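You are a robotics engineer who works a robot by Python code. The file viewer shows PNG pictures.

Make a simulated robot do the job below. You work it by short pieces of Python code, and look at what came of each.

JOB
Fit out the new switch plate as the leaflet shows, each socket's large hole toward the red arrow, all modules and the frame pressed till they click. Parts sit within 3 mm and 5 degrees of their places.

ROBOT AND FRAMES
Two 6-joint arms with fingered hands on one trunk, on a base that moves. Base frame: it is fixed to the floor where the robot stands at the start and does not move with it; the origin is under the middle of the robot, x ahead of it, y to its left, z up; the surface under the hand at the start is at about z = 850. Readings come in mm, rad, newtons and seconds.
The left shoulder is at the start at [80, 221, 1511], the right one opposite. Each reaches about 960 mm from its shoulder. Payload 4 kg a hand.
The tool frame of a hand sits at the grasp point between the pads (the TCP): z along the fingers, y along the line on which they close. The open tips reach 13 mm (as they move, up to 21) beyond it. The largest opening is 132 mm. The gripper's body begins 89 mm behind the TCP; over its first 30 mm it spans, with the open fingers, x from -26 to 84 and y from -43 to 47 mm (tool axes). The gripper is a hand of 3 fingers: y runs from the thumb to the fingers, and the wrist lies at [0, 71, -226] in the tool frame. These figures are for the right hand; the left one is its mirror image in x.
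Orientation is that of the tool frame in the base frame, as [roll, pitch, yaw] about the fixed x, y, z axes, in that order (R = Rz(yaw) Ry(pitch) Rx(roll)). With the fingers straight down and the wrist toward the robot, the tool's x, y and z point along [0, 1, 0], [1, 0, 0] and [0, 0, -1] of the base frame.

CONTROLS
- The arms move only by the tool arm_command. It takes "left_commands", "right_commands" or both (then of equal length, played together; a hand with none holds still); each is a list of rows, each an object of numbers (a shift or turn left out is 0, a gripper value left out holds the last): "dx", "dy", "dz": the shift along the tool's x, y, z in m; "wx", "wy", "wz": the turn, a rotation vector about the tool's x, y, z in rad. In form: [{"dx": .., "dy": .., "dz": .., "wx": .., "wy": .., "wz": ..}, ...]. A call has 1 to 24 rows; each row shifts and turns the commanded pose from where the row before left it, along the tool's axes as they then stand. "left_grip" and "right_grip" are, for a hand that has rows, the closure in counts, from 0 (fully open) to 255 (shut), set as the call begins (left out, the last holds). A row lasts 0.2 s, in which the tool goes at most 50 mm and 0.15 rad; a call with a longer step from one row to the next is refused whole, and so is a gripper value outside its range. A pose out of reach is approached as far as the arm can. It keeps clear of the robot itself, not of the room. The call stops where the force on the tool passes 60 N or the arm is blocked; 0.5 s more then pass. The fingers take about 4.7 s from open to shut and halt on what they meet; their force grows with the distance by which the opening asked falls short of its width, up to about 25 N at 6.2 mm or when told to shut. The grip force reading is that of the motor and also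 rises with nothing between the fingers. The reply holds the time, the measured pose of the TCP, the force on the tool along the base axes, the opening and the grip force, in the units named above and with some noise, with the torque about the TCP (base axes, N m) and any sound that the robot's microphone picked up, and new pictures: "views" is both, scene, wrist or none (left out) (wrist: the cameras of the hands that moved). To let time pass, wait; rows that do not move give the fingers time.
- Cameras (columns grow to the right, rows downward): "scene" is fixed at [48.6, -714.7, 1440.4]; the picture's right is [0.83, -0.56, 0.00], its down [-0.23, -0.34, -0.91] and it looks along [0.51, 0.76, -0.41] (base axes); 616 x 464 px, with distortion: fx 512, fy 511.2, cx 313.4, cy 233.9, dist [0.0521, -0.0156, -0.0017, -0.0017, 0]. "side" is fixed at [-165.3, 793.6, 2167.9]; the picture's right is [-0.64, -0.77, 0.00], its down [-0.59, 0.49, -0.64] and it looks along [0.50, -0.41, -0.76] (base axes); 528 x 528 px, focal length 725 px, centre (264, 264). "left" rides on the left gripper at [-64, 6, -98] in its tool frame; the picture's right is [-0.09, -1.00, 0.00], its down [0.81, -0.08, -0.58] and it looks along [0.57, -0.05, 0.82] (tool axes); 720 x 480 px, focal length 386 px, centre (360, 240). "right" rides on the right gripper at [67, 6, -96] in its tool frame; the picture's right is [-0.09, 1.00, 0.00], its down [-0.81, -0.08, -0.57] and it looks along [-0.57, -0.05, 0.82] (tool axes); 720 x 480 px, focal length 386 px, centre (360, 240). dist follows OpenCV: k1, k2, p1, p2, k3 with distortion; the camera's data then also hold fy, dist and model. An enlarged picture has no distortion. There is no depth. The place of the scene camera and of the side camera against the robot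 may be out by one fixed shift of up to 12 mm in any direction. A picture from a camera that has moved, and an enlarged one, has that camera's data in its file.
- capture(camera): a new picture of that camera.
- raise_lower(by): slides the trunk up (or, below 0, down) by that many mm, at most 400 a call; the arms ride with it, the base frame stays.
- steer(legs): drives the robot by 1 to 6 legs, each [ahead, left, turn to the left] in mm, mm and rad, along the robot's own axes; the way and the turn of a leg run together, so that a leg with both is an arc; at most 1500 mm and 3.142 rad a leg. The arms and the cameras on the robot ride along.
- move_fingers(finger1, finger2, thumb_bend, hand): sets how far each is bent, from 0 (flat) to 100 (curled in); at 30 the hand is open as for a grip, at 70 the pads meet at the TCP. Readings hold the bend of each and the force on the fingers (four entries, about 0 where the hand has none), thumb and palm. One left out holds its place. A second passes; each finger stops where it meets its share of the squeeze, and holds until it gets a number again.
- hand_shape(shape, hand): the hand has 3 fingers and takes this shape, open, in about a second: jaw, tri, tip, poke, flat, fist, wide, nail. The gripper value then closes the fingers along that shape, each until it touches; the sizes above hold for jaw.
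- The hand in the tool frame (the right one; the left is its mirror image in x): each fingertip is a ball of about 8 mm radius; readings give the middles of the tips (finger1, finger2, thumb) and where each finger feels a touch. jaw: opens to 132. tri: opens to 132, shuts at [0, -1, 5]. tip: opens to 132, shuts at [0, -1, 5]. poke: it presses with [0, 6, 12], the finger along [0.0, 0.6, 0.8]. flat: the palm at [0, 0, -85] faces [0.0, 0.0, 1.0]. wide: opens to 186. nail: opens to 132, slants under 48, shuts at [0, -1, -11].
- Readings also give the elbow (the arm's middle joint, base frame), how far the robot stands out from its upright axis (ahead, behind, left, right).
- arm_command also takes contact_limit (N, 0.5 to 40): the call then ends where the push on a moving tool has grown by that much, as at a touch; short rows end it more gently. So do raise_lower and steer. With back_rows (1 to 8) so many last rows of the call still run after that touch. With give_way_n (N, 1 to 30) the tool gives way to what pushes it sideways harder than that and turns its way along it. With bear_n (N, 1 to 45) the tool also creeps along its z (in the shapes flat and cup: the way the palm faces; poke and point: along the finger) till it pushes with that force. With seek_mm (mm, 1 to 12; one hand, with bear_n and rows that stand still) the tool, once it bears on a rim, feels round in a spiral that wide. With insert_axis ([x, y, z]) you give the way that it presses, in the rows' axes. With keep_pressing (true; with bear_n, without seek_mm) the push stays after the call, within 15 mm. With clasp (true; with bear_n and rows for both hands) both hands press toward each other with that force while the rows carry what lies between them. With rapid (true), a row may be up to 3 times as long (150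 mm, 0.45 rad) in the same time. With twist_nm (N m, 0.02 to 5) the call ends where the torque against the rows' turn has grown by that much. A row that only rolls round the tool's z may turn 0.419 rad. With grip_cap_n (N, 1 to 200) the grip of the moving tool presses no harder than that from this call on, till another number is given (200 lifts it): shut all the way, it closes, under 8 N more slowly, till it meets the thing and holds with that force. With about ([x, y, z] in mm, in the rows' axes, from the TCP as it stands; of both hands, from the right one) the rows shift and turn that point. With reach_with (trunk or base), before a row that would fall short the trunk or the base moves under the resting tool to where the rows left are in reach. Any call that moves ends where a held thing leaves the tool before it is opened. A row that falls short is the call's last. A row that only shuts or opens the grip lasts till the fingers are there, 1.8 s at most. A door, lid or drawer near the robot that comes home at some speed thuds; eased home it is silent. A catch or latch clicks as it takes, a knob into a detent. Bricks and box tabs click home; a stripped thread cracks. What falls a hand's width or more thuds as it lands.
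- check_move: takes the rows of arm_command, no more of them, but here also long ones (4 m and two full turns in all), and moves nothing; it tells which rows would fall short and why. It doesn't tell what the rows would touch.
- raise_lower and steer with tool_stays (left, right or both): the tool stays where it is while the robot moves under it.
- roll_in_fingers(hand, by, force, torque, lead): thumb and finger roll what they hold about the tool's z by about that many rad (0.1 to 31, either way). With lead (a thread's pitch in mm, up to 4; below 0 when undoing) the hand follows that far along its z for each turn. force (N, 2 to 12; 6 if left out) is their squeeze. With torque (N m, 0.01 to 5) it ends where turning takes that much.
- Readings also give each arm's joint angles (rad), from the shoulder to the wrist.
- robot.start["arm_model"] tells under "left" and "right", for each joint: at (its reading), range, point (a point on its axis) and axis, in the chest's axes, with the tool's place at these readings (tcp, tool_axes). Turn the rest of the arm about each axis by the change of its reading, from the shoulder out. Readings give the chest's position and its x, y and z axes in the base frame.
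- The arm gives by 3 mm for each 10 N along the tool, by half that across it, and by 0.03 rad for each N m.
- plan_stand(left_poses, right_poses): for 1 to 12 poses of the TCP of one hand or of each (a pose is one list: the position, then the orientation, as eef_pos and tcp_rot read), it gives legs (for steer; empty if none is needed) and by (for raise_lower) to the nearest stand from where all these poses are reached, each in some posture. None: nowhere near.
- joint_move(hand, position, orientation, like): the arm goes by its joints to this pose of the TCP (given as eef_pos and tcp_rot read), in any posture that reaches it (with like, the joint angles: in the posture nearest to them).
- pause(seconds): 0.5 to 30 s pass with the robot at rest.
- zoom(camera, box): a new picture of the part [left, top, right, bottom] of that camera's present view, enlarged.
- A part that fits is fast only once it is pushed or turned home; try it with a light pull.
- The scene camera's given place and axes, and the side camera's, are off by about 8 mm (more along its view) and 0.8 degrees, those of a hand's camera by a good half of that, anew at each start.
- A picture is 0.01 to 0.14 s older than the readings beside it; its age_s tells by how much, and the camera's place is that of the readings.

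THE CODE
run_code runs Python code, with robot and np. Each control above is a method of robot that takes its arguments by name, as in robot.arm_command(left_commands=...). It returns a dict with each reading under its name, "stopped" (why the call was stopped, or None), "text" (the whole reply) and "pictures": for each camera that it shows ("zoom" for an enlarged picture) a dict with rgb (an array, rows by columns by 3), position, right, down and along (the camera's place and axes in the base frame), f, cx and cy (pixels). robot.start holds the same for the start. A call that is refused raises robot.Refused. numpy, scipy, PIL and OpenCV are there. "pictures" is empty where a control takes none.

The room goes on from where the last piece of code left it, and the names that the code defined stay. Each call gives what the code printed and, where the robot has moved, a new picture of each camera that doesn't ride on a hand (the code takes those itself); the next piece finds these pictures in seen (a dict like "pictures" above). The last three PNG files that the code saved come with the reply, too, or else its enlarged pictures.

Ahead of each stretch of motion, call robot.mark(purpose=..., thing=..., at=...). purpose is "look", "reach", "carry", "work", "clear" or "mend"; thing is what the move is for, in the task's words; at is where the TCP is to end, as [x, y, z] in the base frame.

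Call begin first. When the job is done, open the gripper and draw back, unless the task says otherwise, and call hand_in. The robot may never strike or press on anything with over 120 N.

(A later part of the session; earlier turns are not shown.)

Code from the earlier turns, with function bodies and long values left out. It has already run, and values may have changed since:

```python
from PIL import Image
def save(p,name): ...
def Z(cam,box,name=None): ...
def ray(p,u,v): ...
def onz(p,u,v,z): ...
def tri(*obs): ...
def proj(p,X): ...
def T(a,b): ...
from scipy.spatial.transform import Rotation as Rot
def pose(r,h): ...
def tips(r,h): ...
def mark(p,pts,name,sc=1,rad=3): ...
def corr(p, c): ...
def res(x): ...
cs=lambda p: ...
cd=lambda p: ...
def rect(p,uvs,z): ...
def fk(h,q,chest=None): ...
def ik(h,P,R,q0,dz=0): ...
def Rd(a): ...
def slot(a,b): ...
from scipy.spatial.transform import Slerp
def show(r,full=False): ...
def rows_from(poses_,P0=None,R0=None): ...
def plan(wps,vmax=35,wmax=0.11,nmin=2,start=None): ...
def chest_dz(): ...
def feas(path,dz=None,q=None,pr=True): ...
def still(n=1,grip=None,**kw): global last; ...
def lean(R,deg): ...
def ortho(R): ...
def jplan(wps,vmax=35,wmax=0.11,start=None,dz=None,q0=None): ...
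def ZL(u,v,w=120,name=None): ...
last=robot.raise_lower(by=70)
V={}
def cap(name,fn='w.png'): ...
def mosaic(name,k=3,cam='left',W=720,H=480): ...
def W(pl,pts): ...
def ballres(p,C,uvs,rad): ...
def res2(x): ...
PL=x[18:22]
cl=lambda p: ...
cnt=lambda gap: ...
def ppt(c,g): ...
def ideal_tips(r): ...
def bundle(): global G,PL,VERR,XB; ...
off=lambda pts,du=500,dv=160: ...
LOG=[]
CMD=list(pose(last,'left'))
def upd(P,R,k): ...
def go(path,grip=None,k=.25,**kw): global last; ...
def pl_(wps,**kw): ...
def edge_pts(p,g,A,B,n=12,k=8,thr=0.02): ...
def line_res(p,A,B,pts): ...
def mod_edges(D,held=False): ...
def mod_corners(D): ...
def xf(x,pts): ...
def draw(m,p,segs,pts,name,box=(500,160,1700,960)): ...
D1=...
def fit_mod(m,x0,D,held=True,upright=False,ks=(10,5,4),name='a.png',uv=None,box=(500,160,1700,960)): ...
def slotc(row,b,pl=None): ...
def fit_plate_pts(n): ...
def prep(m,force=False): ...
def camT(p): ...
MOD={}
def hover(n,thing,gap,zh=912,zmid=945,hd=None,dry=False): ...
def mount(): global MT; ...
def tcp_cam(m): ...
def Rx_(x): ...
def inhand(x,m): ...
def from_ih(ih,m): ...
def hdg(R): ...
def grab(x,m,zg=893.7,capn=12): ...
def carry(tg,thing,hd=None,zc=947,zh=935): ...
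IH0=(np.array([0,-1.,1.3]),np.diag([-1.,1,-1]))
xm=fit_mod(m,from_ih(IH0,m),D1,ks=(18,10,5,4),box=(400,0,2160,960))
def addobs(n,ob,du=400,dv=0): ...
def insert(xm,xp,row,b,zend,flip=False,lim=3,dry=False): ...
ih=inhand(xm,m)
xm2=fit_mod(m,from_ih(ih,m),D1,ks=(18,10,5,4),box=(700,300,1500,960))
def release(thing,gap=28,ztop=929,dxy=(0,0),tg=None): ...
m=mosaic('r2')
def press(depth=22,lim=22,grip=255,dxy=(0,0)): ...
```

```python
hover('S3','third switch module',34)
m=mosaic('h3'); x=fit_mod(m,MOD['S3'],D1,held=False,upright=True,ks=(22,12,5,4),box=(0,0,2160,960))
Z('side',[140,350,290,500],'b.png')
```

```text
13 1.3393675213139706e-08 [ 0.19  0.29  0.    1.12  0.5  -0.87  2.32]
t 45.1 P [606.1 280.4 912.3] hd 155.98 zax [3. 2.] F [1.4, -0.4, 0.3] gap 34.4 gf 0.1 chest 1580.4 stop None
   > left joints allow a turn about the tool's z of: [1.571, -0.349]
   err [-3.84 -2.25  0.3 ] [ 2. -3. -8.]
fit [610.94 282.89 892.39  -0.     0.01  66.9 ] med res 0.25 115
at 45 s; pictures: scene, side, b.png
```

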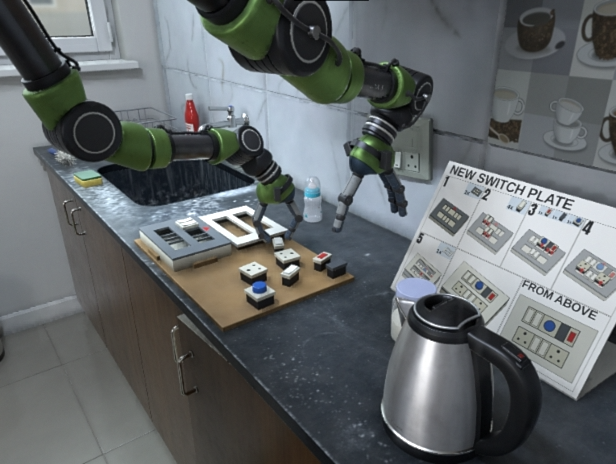

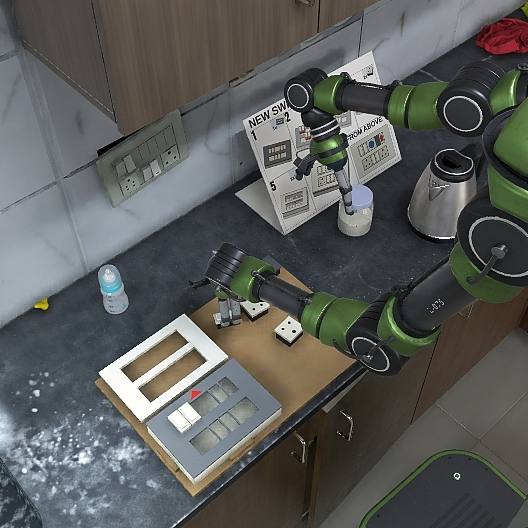

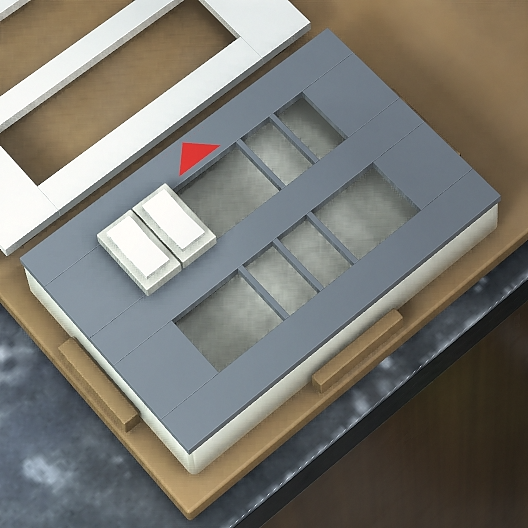

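```python
def go(path,grip=None,k=.25,**kw):
    global last
    rows=rows_from(path,*CMD)
    if grip is not None: kw['left_grip']=int(grip)
    while rows:
        last=robot.arm_command(left_commands=rows[:24],**kw); LOG.append((rows[:24],kw,last)); rows=rows[24:]
        if last['stopped']: break
    show(last); P=np.array(path[-1][0],float); Pm=pose(last,'left')[0]
    if last['stopped'] or 'bear_n' in kw:
        if np.linalg.norm((P-Pm)[:2])<5: P[2]=Pm[2]; k=.15
        else: k=1
    upd(P,path[-1][1],k); return last
CMD[0]=CMD[0]+[-2,-1.2,0]
grab(x,V['h3'],zg=894)
assert 18<last['left_finger_gap']<25
carry(slotc(-1,-.5),'third switch module')
m=mosaic('c3'); xm=fit_mod(m,from_ih(IH0,m),D1,ks=(18,10,5,4),box=(200,0,1960,960))
```

```text
corr [3.45 2.7 ] 0.74
t 46.3 P [610.3 283.2 892.8] hd 157.13 zax [ 1. -1.] F [-0.6, -0.4, -0.3] gap 34.4 gf 0.0 chest 1580.4 stop None
   > left joints allow a turn about the tool's z of: [1.222, -0.349]
   err [-0.12 -0.39 -1.2 ] [-1. -1.  1.]
t 47.6 P [610.1 283.7 892.9] hd 157.13 zax [ 1. -1.] F [-0.3, 0.3, -0.3] gap 20.8 gf 12.2 chest 1580.4 stop None
   > left joints allow a turn about the tool's z of: [1.222, -0.349]
[[-11.1, 13.0, 5.3], [13.0, 13.4, 4.5], [-0.1, -11.6, 4.1]] [5.2, 5.3, 0.0, 0.1, 10.4, 0.0]
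14 3.912252350057127e-08 [ 0.73  0.12  0.    1.4   0.57 -1.95  0.99]
t 50.9 P [400.3 432.5 933. ] hd 92.50 zax [-0.  2.] F [1.3, -0.5, -0.3] gap 20.8 gf 12.0 chest 1580.4 stop None
   > left joints allow a turn about the tool's z of: [0.0, -1.92]
   err [-0.55  0.15 -2.  ] [ 2.  0. -1.]
[[-10.8, 12.3, 5.2], [12.5, 12.0, 5.3], [-0.1, -10.7, 4.3]]
fit [399.88 431.73 933.26  -0.28  -0.1    1.78] med res 0.45 118
at 51 s; pictures: scene, side, a.png
```

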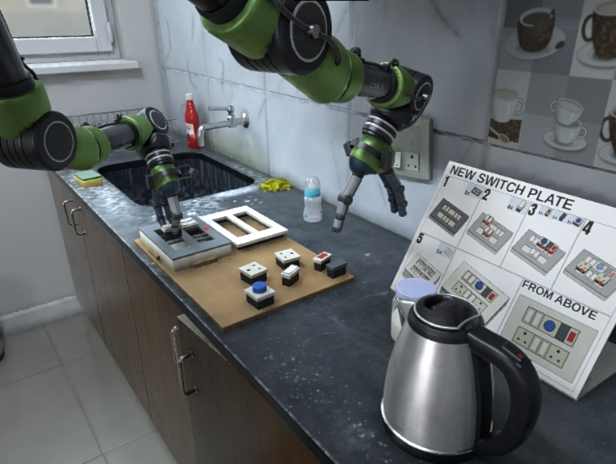

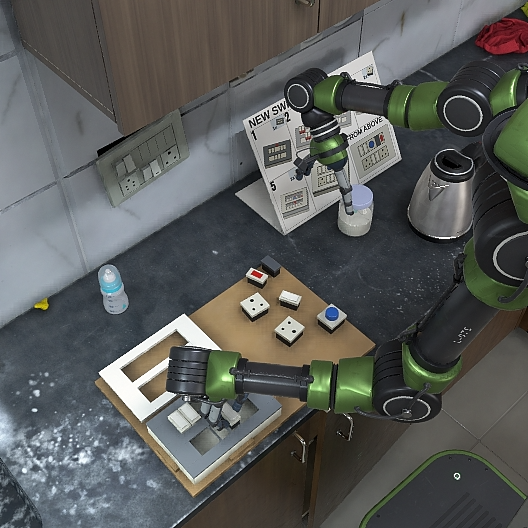

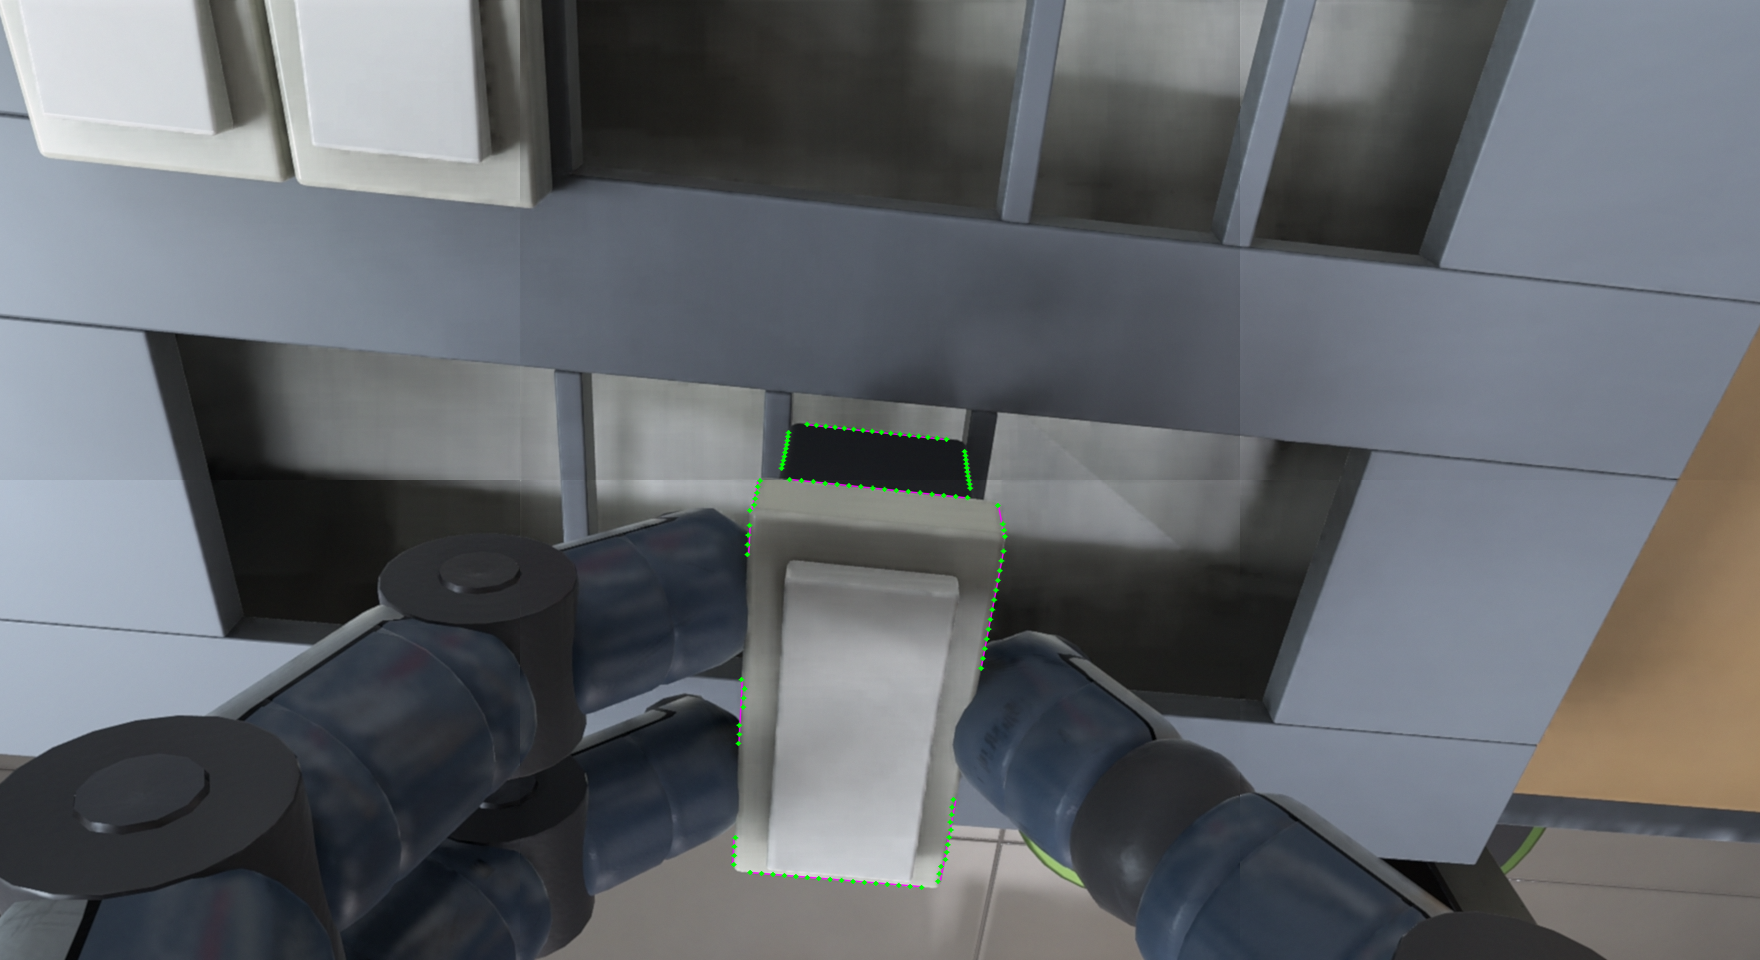

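```python
addobs('c3',{(-1,1,3,0):(144,331),(-1,-1,3,0):(225,637),(-1,1,1,1):(554,371),(-1,1,1,-1):(581,373),(-1,1,0,1):(765,390),(-1,1,0,-1):(792,393),(-1,1,-1,-1):(998,412),(-1,1,-3,0):(1372,450),(-1,-1,-3,0):(1274,722),('e',-1,1,-1):(1678,479),('e',-1,-1,-1):(1537,744),('o',-1,-1):(1474,864),(1,-1,-3,0):(1441,267),(1,-1,-2,1):(1223,244),(1,-1,-2,-1):(1250,247),(1,-1,-1,1):(1002,220),(1,-1,-1,-1):(1029,223)},du=200)
xp=fit_plate_pts('c3')
insert(xm,xp,-1,-.5,913)
if last['left_eef_pos'][2]<918:
    release('third switch module',tg=slotc(-1,-.5),ztop=928)
    Z('scene',[140,205,220,265],'a.png')
    print(press(depth=23))
Z('scene',[140,205,220,265],'b.png')
```

```text
plate [431.28 444.39 897.86   0.03  -0.16   2.37] 0.5716216335255435
bottom [399.93 431.58 903.26] slot [400.94 430.93 897.77] dR [ 0.31 -0.05  0.59]
d [ 0.97 -0.82  0.  ]
t 52.8 P [401.7 432.9 913.8] hd 93.07 zax [3. 6.] F [-3.4, -0.7, -0.1] gap 20.9 gf 12.2 chest 1580.7 stop None
   > left joints allow a turn about the tool's z of: [0.349, -1.92]
   err [0.02 1.33 0.8 ] [-0. -2. -1.]
[5.3, 6.3, 0.0, 0.0, 11.7, 0.1]
t 54.7 P [399.7 431.8 926.5] hd 93.07 zax [-3. -1.] F [0.0, 0.1, 0.2] gap 28.5 gf 0.2 chest 1580.9 stop None
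   > left joints allow a turn about the tool's z of: [0.175, -1.92]
   err [-1.19  0.45 -1.5 ] [-1.  3. -1.]
t 56.5 P [402.5 430.9 926.9] hd 93.07 zax [-3. -1.] F [0.2, 0.0, -0.7] gap 0.0 gf 3.2 chest 1580.9 stop None
   > left joints allow a turn about the tool's z of: [0.175, -1.92]
t 58.4 P [404.2 434.  923.5] hd 93.07 zax [-3. -1.] F [0.0, 0.2, 2.3] gap 0.0 gf 12.3 chest 1580.7 stop stopped in row 7 (left hand): the force on the tool changed by as much as was asked; the commanded pose now lies on the row's line, as far along as the tool got
   > left joints allow a turn about the tool's z of: [0.175, -1.92]
   > heard: snap
   > stopped in row 7 (left hand): the force on the tool changed by as much as was asked; the commanded pose now lies on the row's line, as far along as the tool got
   err [3.61 2.54 0.  ] [-1.  2. -1.]
True
at 58 s; pictures: scene, side, a.png, b.png
```

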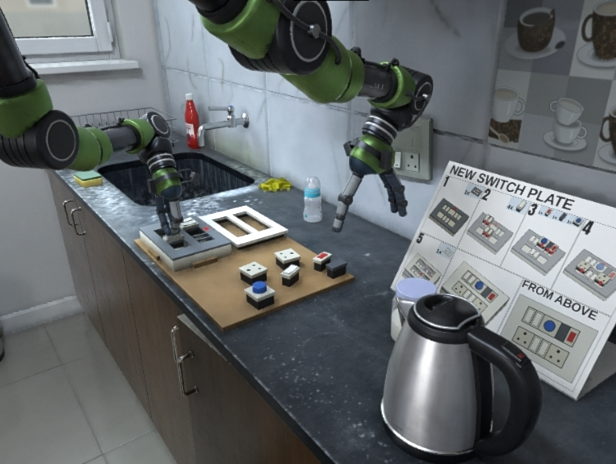

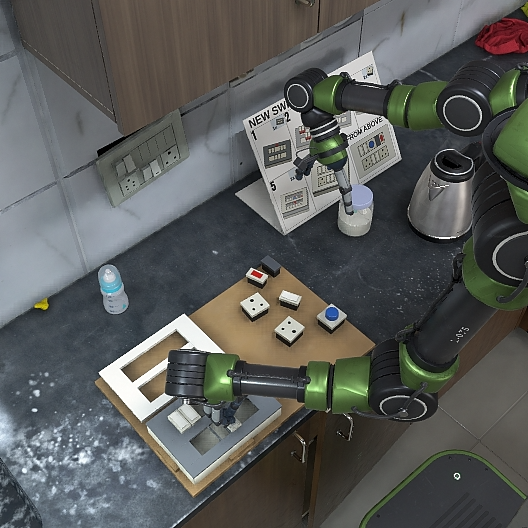

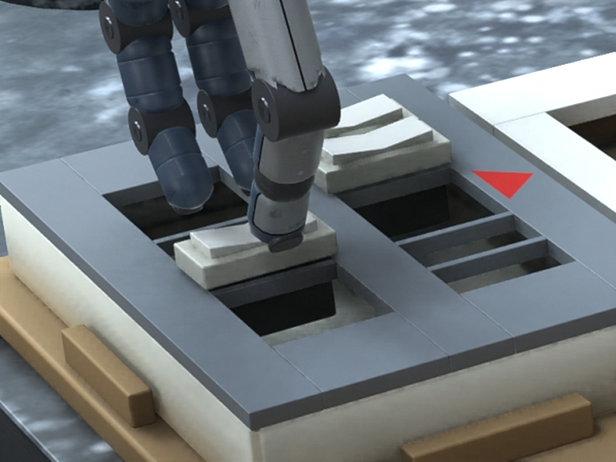

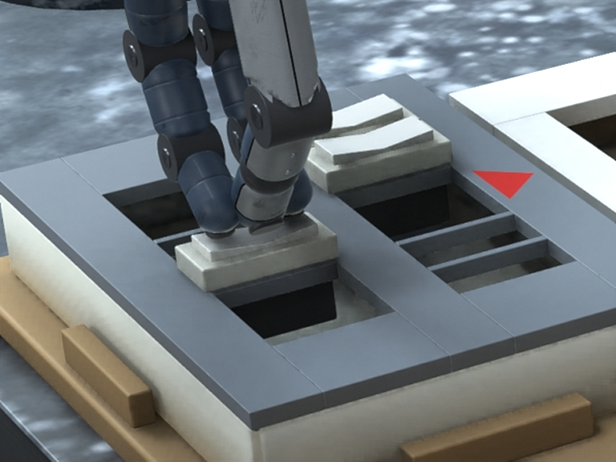

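```python
hover('S4','fourth switch module',34)
m=mosaic('h4'); x=fit_mod(m,MOD['S4'],D1,held=False,upright=True,ks=(22,12,5,4),box=(200,0,1960,960))
```

```text
14 8.54084272964928e-09 [-0.04  0.2   0.    1.23  0.67 -1.15  1.88]
t 61.9 P [557.5 139.6 910.6] hd 116.68 zax [ 3. -2.] F [0.5, 0.1, -0.4] gap 35.1 gf 0.1 chest 1580.2 stop None
   > left joints allow a turn about the tool's z of: [5.236, -0.873]
   err [-0.07 -0.66 -1.4 ] [-2. -3.  2.]
fit [556.92 140.81 891.96   0.     0.01  26.46] med res 0.23 112
at 62 s; pictures: scene, side, a.png
```

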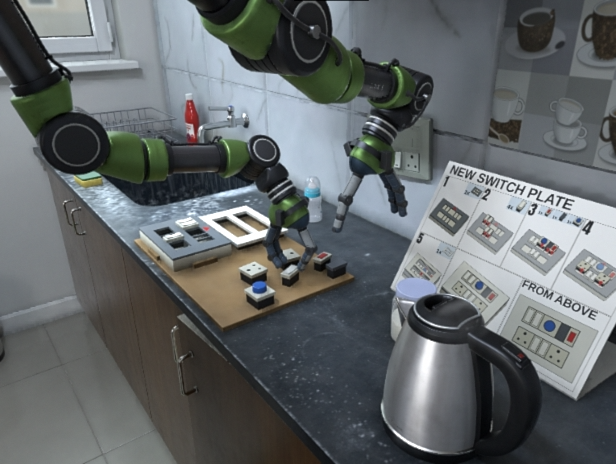

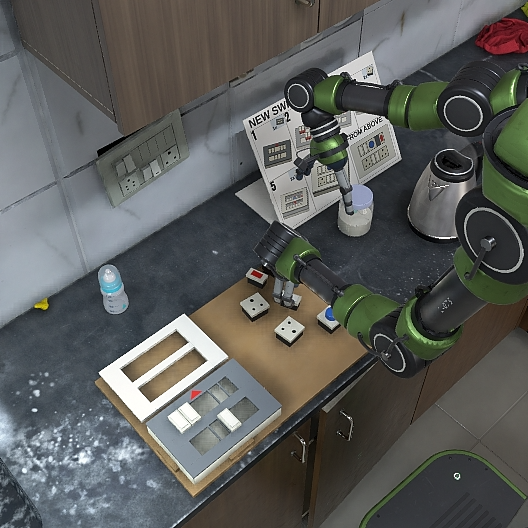

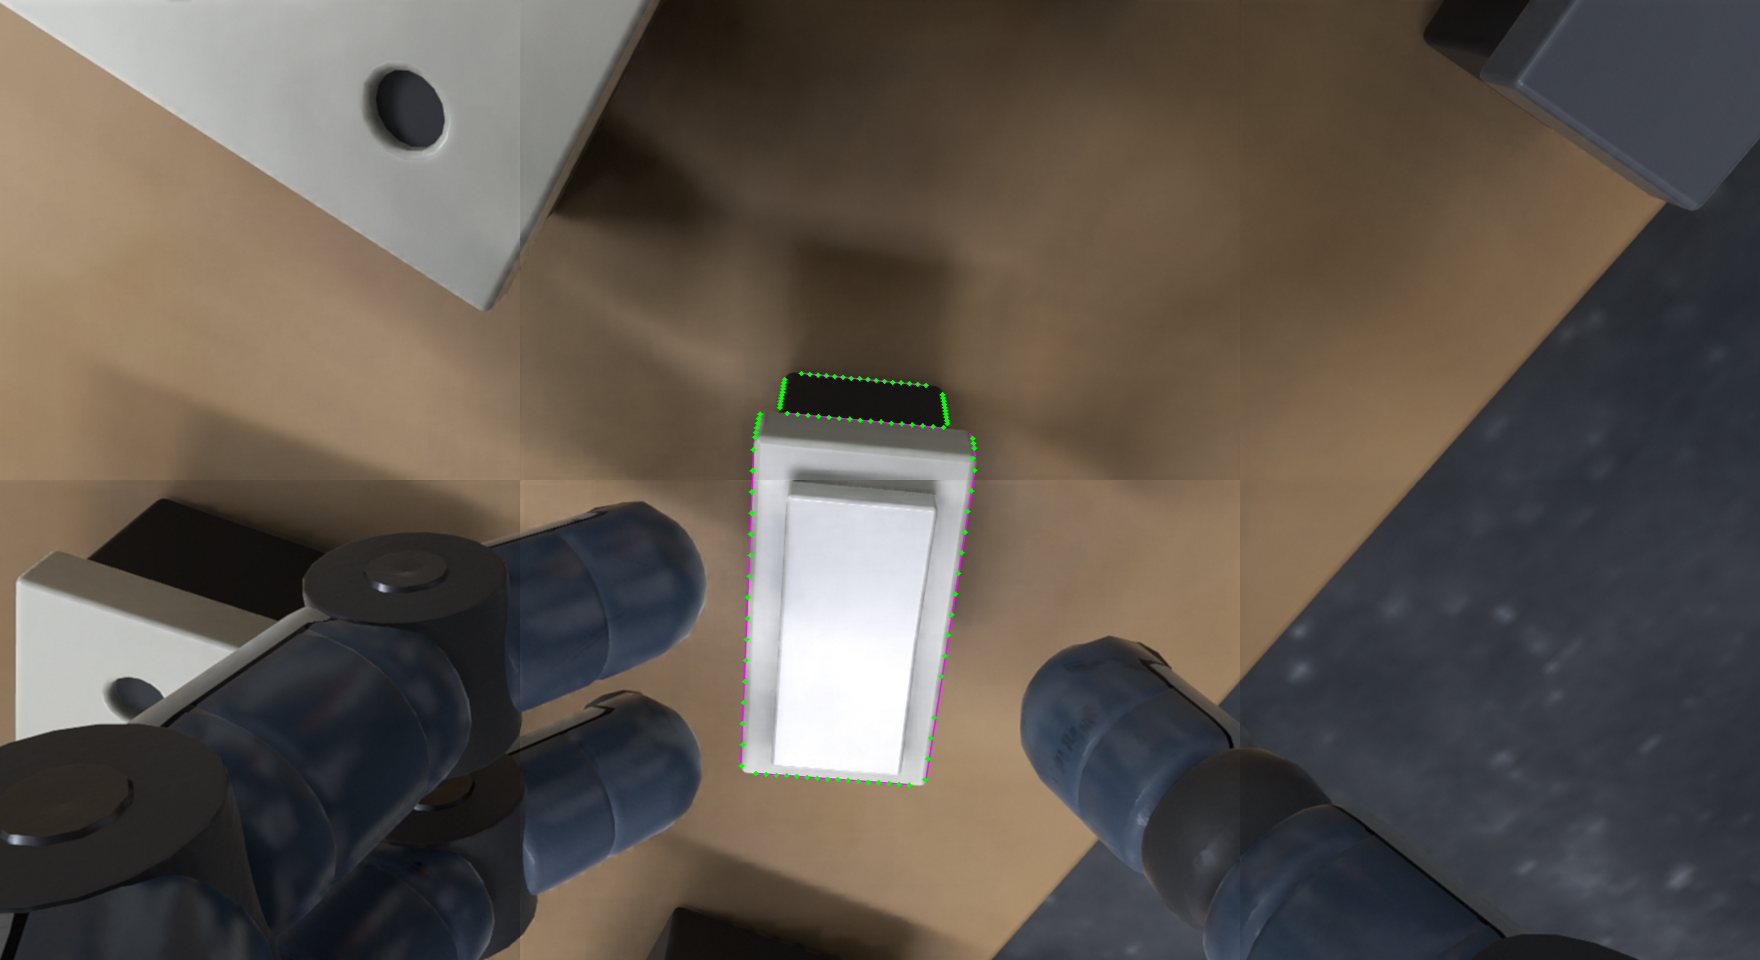

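```python
def carry(tg,thing,hd=None,zc=948,zh=936,zv=944):
    P=CMD[0].copy(); R=CMD[1]; Rt=Rd(PL[3]+90.3 if hd is None else hd); sl=Slerp([0,1],Rot.from_matrix([R,Rt]))
    T_=np.array([tg[0],tg[1],zh])+1.0*Rt[:,1]; L=np.linalg.norm((T_-P)[:2])
    mid=lambda t,z:(np.r_[(P+(T_-P)*t)[:2],z],sl(min(1,t*1.04)).as_matrix())
    path=pl_([(P+[0,0,24],R),mid(12/L,P[2]+43),mid(.35,zc+2),mid(1-25/L,zc),mid(1-1/L,zv)],vmax=30)+[(T_+[0,0,(zv-zh)*.4],Rt),(T_,Rt)]
    e,q=feas(path,pr=False); print(len(path),e,q)
    assert e<0.012
    robot.mark(purpose='carry',thing=thing,at=[float(tg[0]),float(tg[1]),920])
    go(path); print(last.get('left_touch'))
def zgrip(x,m,above=2.0):
    zr=(tcp_cam(m)[0][2]-x[2]+last['left_eef_pos'][2]-892)/2; print('height over top',tcp_cam(m)[0][2]-x[2],last['left_eef_pos'][2]-892,CMD[0][2]-892)
    return float(np.clip(CMD[0][2]-zr+above,892.5,895.5))
grab(x,V['h4'],zg=zgrip(x,V['h4']))
assert 18<last['left_finger_gap']<25
carry(slotc(-1,.5),'fourth switch module')
m=mosaic('c4'); xm=fit_mod(m,from_ih(IH0,m),D1,ks=(18,10,5,4),box=(200,0,1960,960))
```

```text
height over top 19.15034406444738 18.600000000000023 19.65000000000009
corr [-0.64  0.77] -0.07
t 63.1 P [556.4 141.3 894. ] hd 116.62 zax [ 3. -4.] F [-1.1, 0.6, 0.2] gap 35.1 gf 0.1 chest 1580.2 stop None
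   > left joints allow a turn about the tool's z of: [5.236, -0.873]
   err [-0.51  0.43 -0.77] [-4. -3.  2.]
t 64.6 P [556.4 141.3 894. ] hd 116.62 zax [ 5. -3.] F [-0.9, 0.3, 1.0] gap 22.1 gf 12.5 chest 1580.2 stop None
   > left joints allow a turn about the tool's z of: [5.236, -0.873]
[[-11.3, 11.5, 4.9], [11.4, 12.3, 5.2], [0.6, -12.0, 3.3]] [5.5, 4.9, 0.1, 0.1, 10.3, 0.1]
17 8.141026834085417e-10 [ 0.77  0.17  0.    1.35  0.55 -1.96  0.95]
t 69.1 P [399.9 456.8 936.7] hd 92.56 zax [7. 1.] F [1.1, 0.4, 0.2] gap 21.2 gf 11.7 chest 1580.6 stop None
   > left joints allow a turn about the tool's z of: [0.0, -1.92]
   err [0.14 0.1  0.7 ] [ 1. -7. -5.]
[[-11.0, 10.5, 5.5], [11.8, 11.7, 4.8], [-0.2, -11.8, 2.8]]
fit [400.45 454.91 934.25  -0.61  -0.02   1.73] med res 0.21 111
at 69 s; pictures: scene, side, a.png
```

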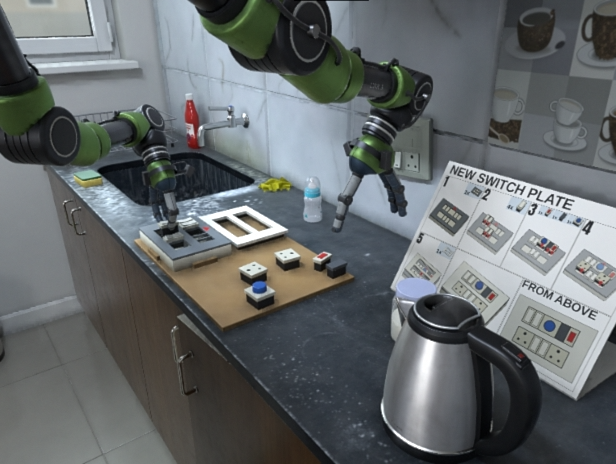

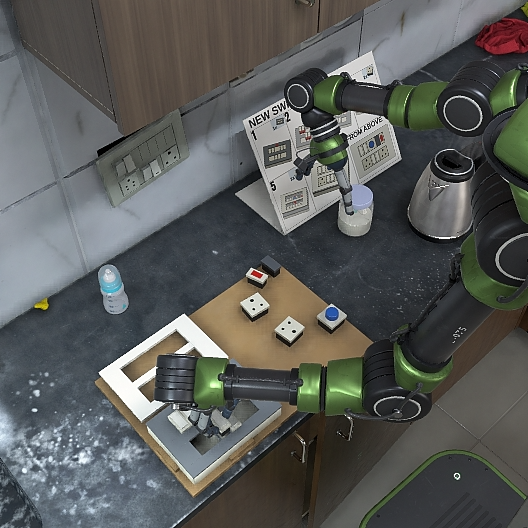

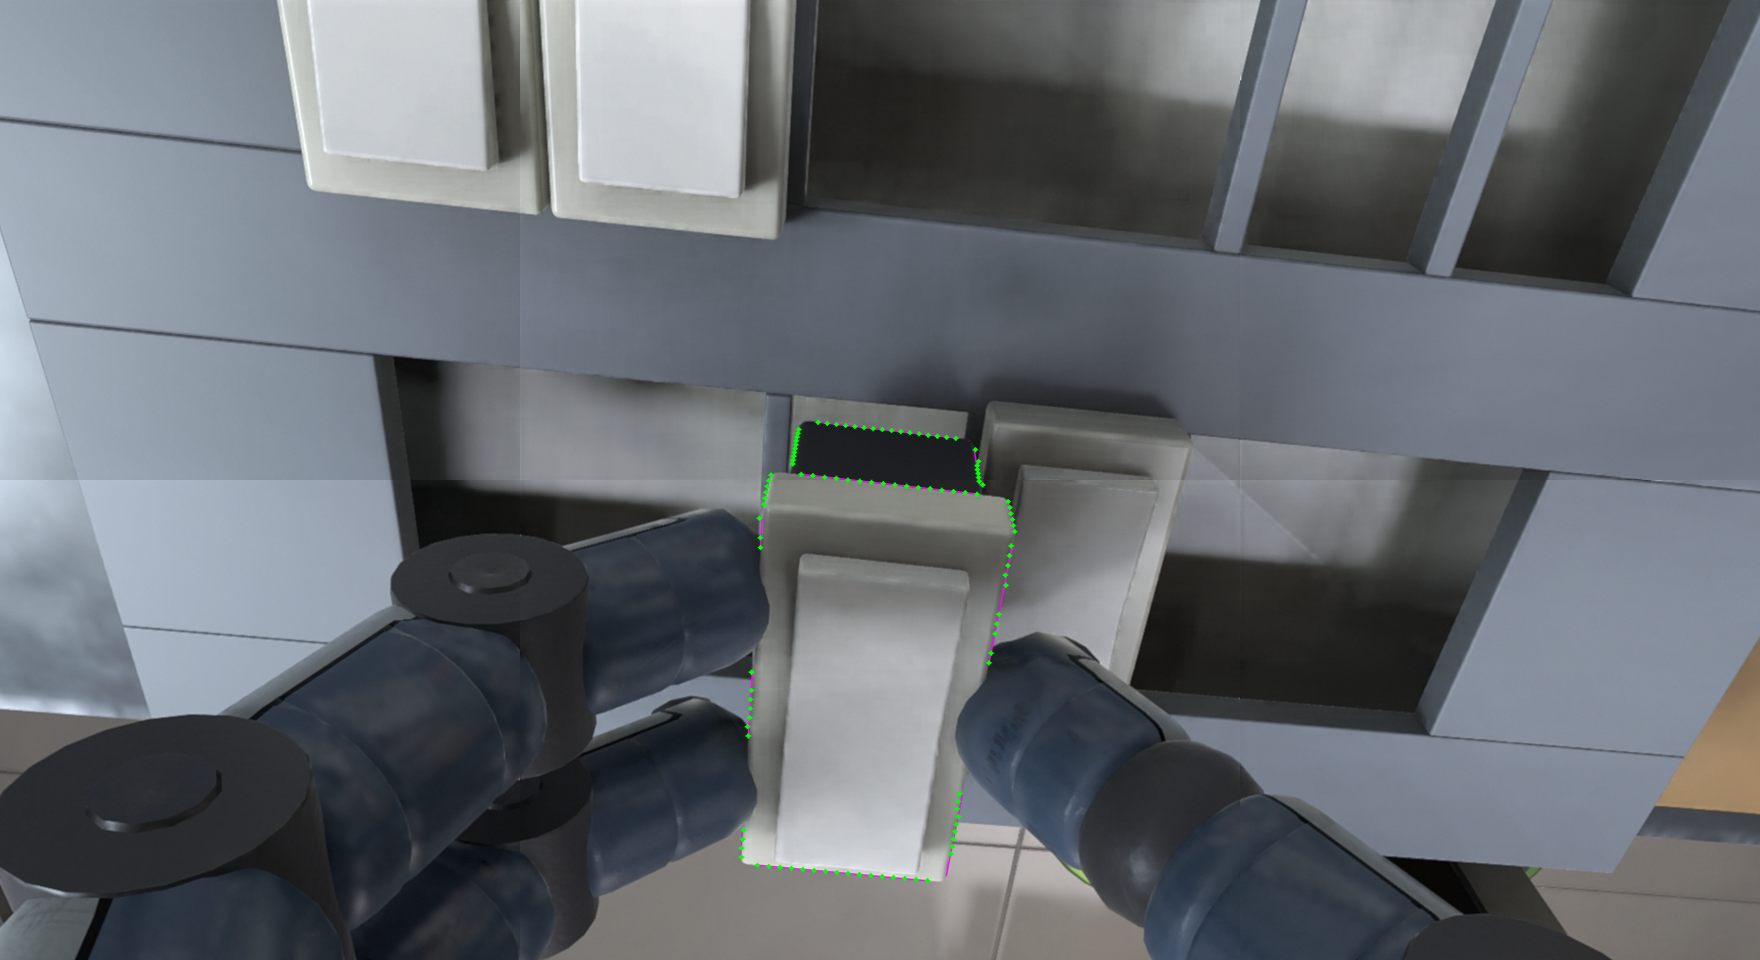

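```python
addobs('c4',{('e',-1,1,1):(29,320),('e',-1,-1,1):(122,626),(-1,1,3,0):(373,354),(-1,1,1,1):(766,393),(-1,1,1,-1):(791,396),(-1,1,-3,0):(1548,471),(-1,-1,-3,0):(1429,736),('e',-1,-1,-1):(1684,757),('o',-1,-1):(1612,873),(1,-1,-3,0):(1631,297),(1,-1,-2,1):(1424,275),(1,-1,-2,-1):(1450,277),(1,-1,-1,1):(1214,251),(1,-1,-1,-1):(1241,254)},du=200)
xp=fit_plate_pts('c4')
insert(xm,xp,-1,.5,924.3)
Z('left',[310,115,430,195],'a.png')
Z('scene',[140,205,220,265],'b.png')
```

```text
plate [431.71 444.2  897.55   0.14   0.18   2.41] 0.7474738962508014
bottom [400.47 454.59 904.25] slot [400.35 455.09 897.67] dR [0.74 0.22 0.67]
d [-0.02  0.09  0.02]
t 70.4 P [400.4 456.7 924.6] hd 93.24 zax [-1. 15.] F [-0.1, -0.5, 0.0] gap 21.2 gf 12.2 chest 1580.6 stop None
   > left joints allow a turn about the tool's z of: [0.175, -1.92]
   err [ 0.63 -0.12  0.3 ] [ 1. -1. -4.]
[5.5, 4.8, 0.0, 0.0, 10.3, 0.1]
at 70 s; pictures: scene, side, a.png, b.png
```

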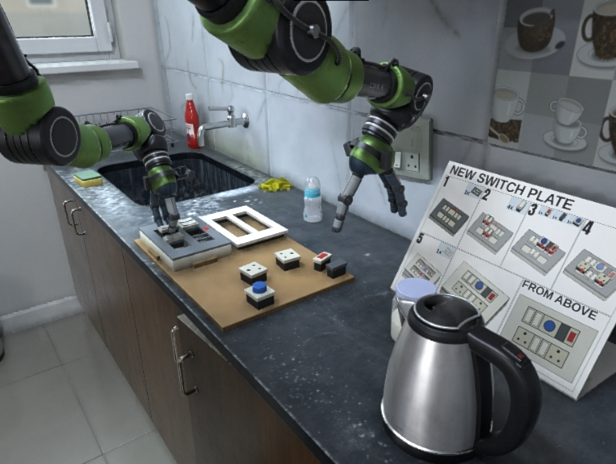

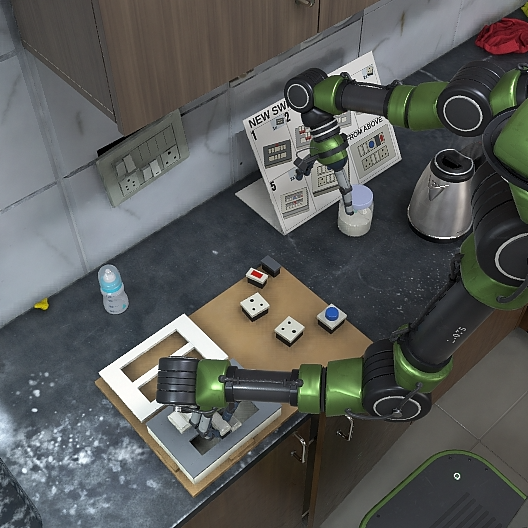

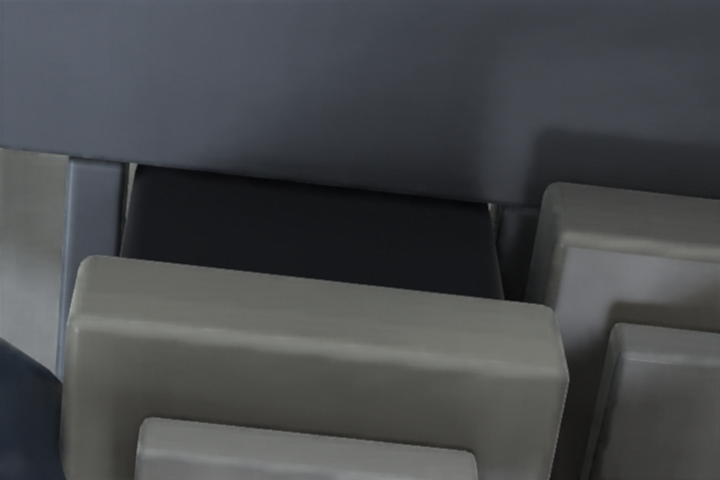

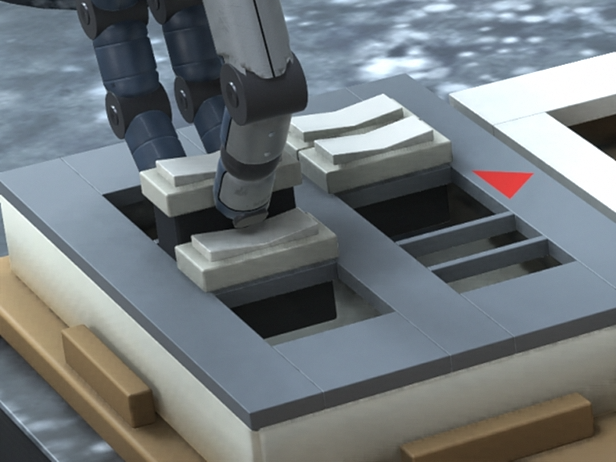

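```python
release('fourth switch module',tg=slotc(-1,.5),ztop=928.5)
Z('left',[260,100,500,260],'a.png')
Z('scene',[140,205,220,265],'b.png')
```

```text
t 72.3 P [399.1 455.2 927.9] hd 93.36 zax [-0.  3.] F [-0.1, 0.5, 0.3] gap 28.5 gf 0.1 chest 1580.6 stop None
   > left joints allow a turn about the tool's z of: [0.175, -1.92]
   err [-0.71 -0.5  -0.6 ] [ 3.  0. -1.]
at 72 s; pictures: scene, side, a.png, b.png
```

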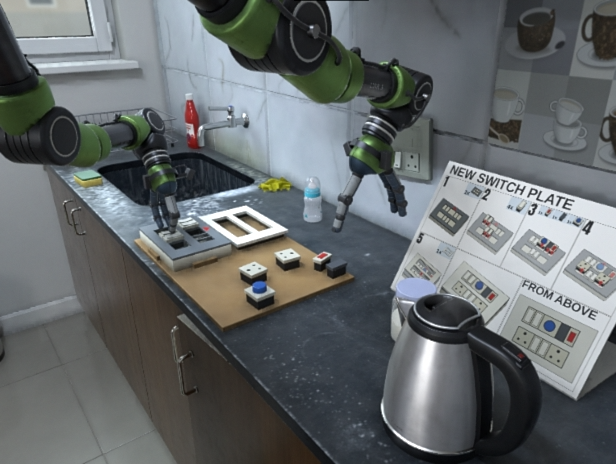

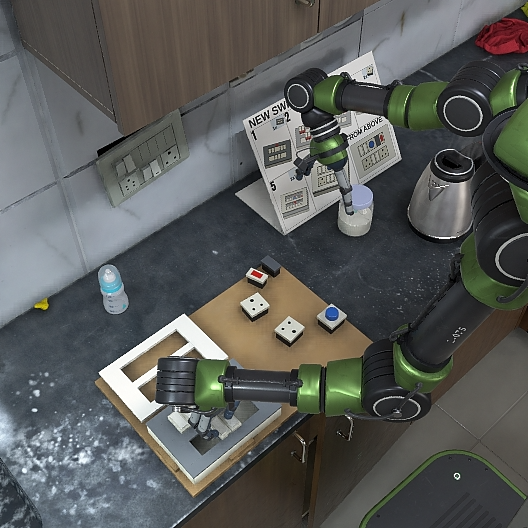

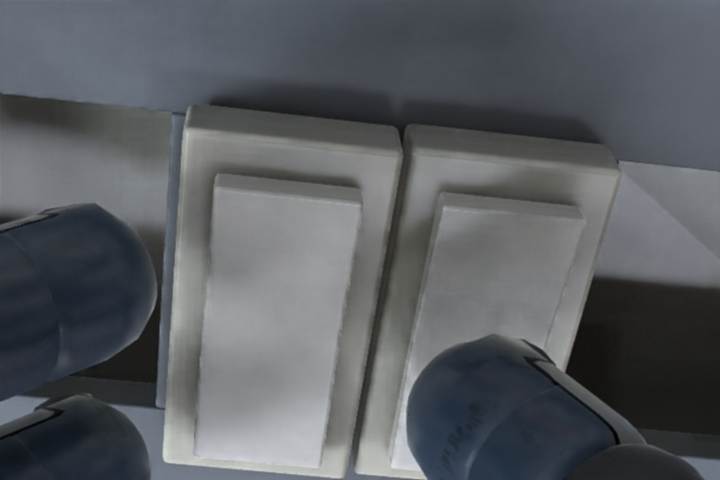

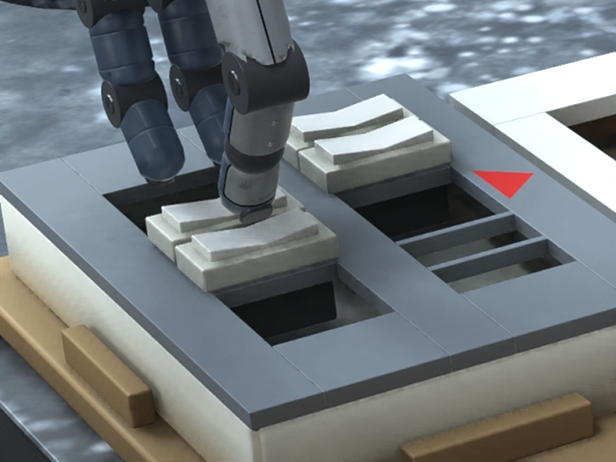

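```python
print(press(depth=23,dxy=(.5,0)))
Z('scene',[140,205,220,265],'b.png')
for dz in (20,28,35):
    print(dz)
    for n,P,a in [('ind',(653.6,157,893),109.7),('blank',(660.3,110,893),95.5),('f6',slotc(1,-2.5)+[0,0,50],93),('f5',slotc(1,-1.5)+[0,0,50],93),('dim',slotc(1,0)+[0,0,50],93)]:
        q,e=ik('left',np.array(P),Rd(a),[.3,.3,0,1.,.6,-1.7,1.5],dz); print('  ',n,q,round(e,3))
```

```text
t 74.1 P [399.1 455.3 927.8] hd 93.36 zax [-0.  3.] F [-0.3, -0.6, -0.6] gap 0.0 gf 2.9 chest 1580.6 stop None
   > left joints allow a turn about the tool's z of: [0.175, -1.92]
t 76.2 P [400.6 457.9 921.9] hd 93.24 zax [-0.  3.] F [-1.1, 0.2, 3.4] gap 0.0 gf 12.3 chest 1580.4 stop stopped in row 8 (left hand): the force on the tool changed by as much as was asked; the commanded pose now lies on the row's line, as far along as the tool got
   > left joints allow a turn about the tool's z of: [0.175, -1.92]
   > heard: snap
   > stopped in row 8 (left hand): the force on the tool changed by as much as was asked; the commanded pose now lies on the row's line, as far along as the tool got
   err [0.47 2.32 0.  ] [ 2.  0. -3.]
True
20
   ind [ 0.    0.53  0.    0.83  0.71 -1.19  1.69] 0.0
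   blank [-0.07  0.66  0.    0.6   0.74 -1.23  1.49] 0.0
   f6 [ 0.55  0.18  0.    1.52  0.66 -1.98  1.25] 0.0
   f5 [ 0.6   0.21  0.    1.47  0.65 -2.    1.21] 0.0
   dim [ 0.66  0.26  0.    1.4   0.62 -2.01  1.14] 0.018
28
   ind [ 0.    0.55  0.    0.78  0.72 -1.17  1.67] 0.0
   blank [-0.07  0.69  0.    0.52  0.75 -1.19  1.46] 0.0
   f6 [ 0.55  0.18  0.    1.49  0.66 -1.96  1.24] 0.0
   f5 [ 0.6   0.21  0.    1.45  0.64 -1.98  1.19] 0.0
   dim [ 0.66  0.27  0.    1.37  0.62 -2.    1.12] 0.0
35
   ind [ 0.    0.56  0.    0.74  0.73 -1.14  1.65] 0.0
   blank [-0.07  0.72  0.    0.44  0.77 -1.15  1.42] 0.0
   f6 [ 0.55  0.18  0.    1.47  0.65 -1.95  1.23] 0.0
   f5 [ 0.6   0.21  0.    1.43  0.64 -1.97  1.18] 0.0
   dim [ 0.66  0.27  0.    1.35  0.61 -1.99  1.11] 0.0
at 76 s; pictures: scene, side, b.png
```

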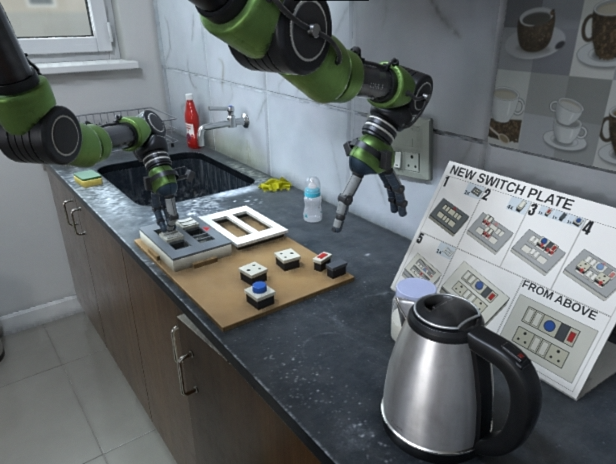

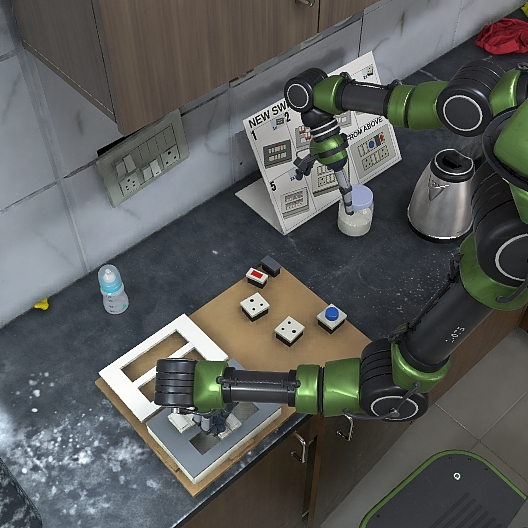

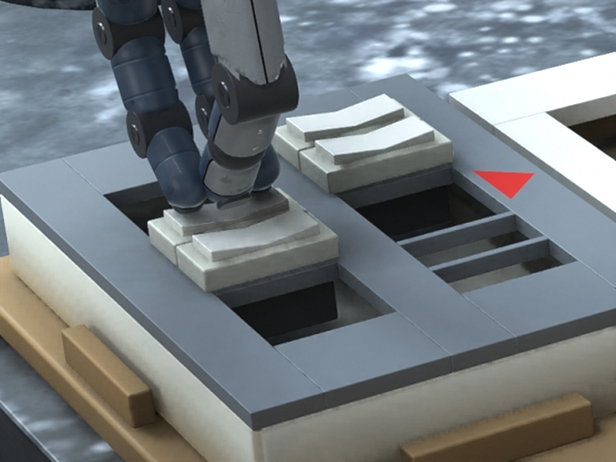

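```python
def trunk(by):
    global last
    z0=last['chest position'][2]; last=robot.raise_lower(by=by); show(last); upd(CMD[0]+[0,0,by],CMD[1],.5)
x=MOD['ind']; P=CMD[0].copy(); T_=np.array([x[0],x[1],952.])
path=pl_([(P+[3,-3,11],CMD[1]),(np.r_[(P+(T_-P)*.3)[:2],950],Rd(99)),(T_,Rd(x[5]+90))],vmax=32)
print(feas(path,pr=False)); c=robot.check_move(left_commands=rows_from(path,*CMD)); print(c['text'])
robot.mark(purpose='reach',thing='indicator module',at=[float(x[0]),float(x[1]),894])
go(path,grip=cnt(30)); trunk(-39)
m=mosaic('h5'); x=fit_mod(m,MOD['ind'],D1,held=False,upright=True,ks=(22,12,5,4),box=(200,0,1960,960))
```

```text
(np.float64(3.71244604404635e-09), array([ 0.  ,  0.52,  0.  ,  0.88,  0.7 , -1.22,  1.72]))
every row is in reach
left fingertips at the last pose, as now bent (base frame): [[665.0, 163.0, 947.0], [642.0, 155.0, 947.0], [655.0, 154.0, 949.0]]
t 79.7 P [654.9 156.7 952. ] hd 109.69 zax [-6. -2.] F [-0.1, 0.0, -0.4] gap 29.6 gf 0.1 chest 1579.6 stop None
   > left joints allow a turn about the tool's z of: [0.698, -0.873]
   err [ 1.27 -0.43  0.  ] [-2.  6. -0.]
t 80.9 P [653.7 156.7 913.3] hd 109.92 zax [-5. -1.] F [0.2, 0.1, -0.3] gap 29.6 gf 0.1 chest 1540.9 stop None
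   err [-0.24 -0.32  0.3 ] [-1.  3.  4.]
fit [653.44 155.66 891.31  -0.     0.01  19.88] med res 0.23 114
at 81 s; pictures: scene, side, a.png
```

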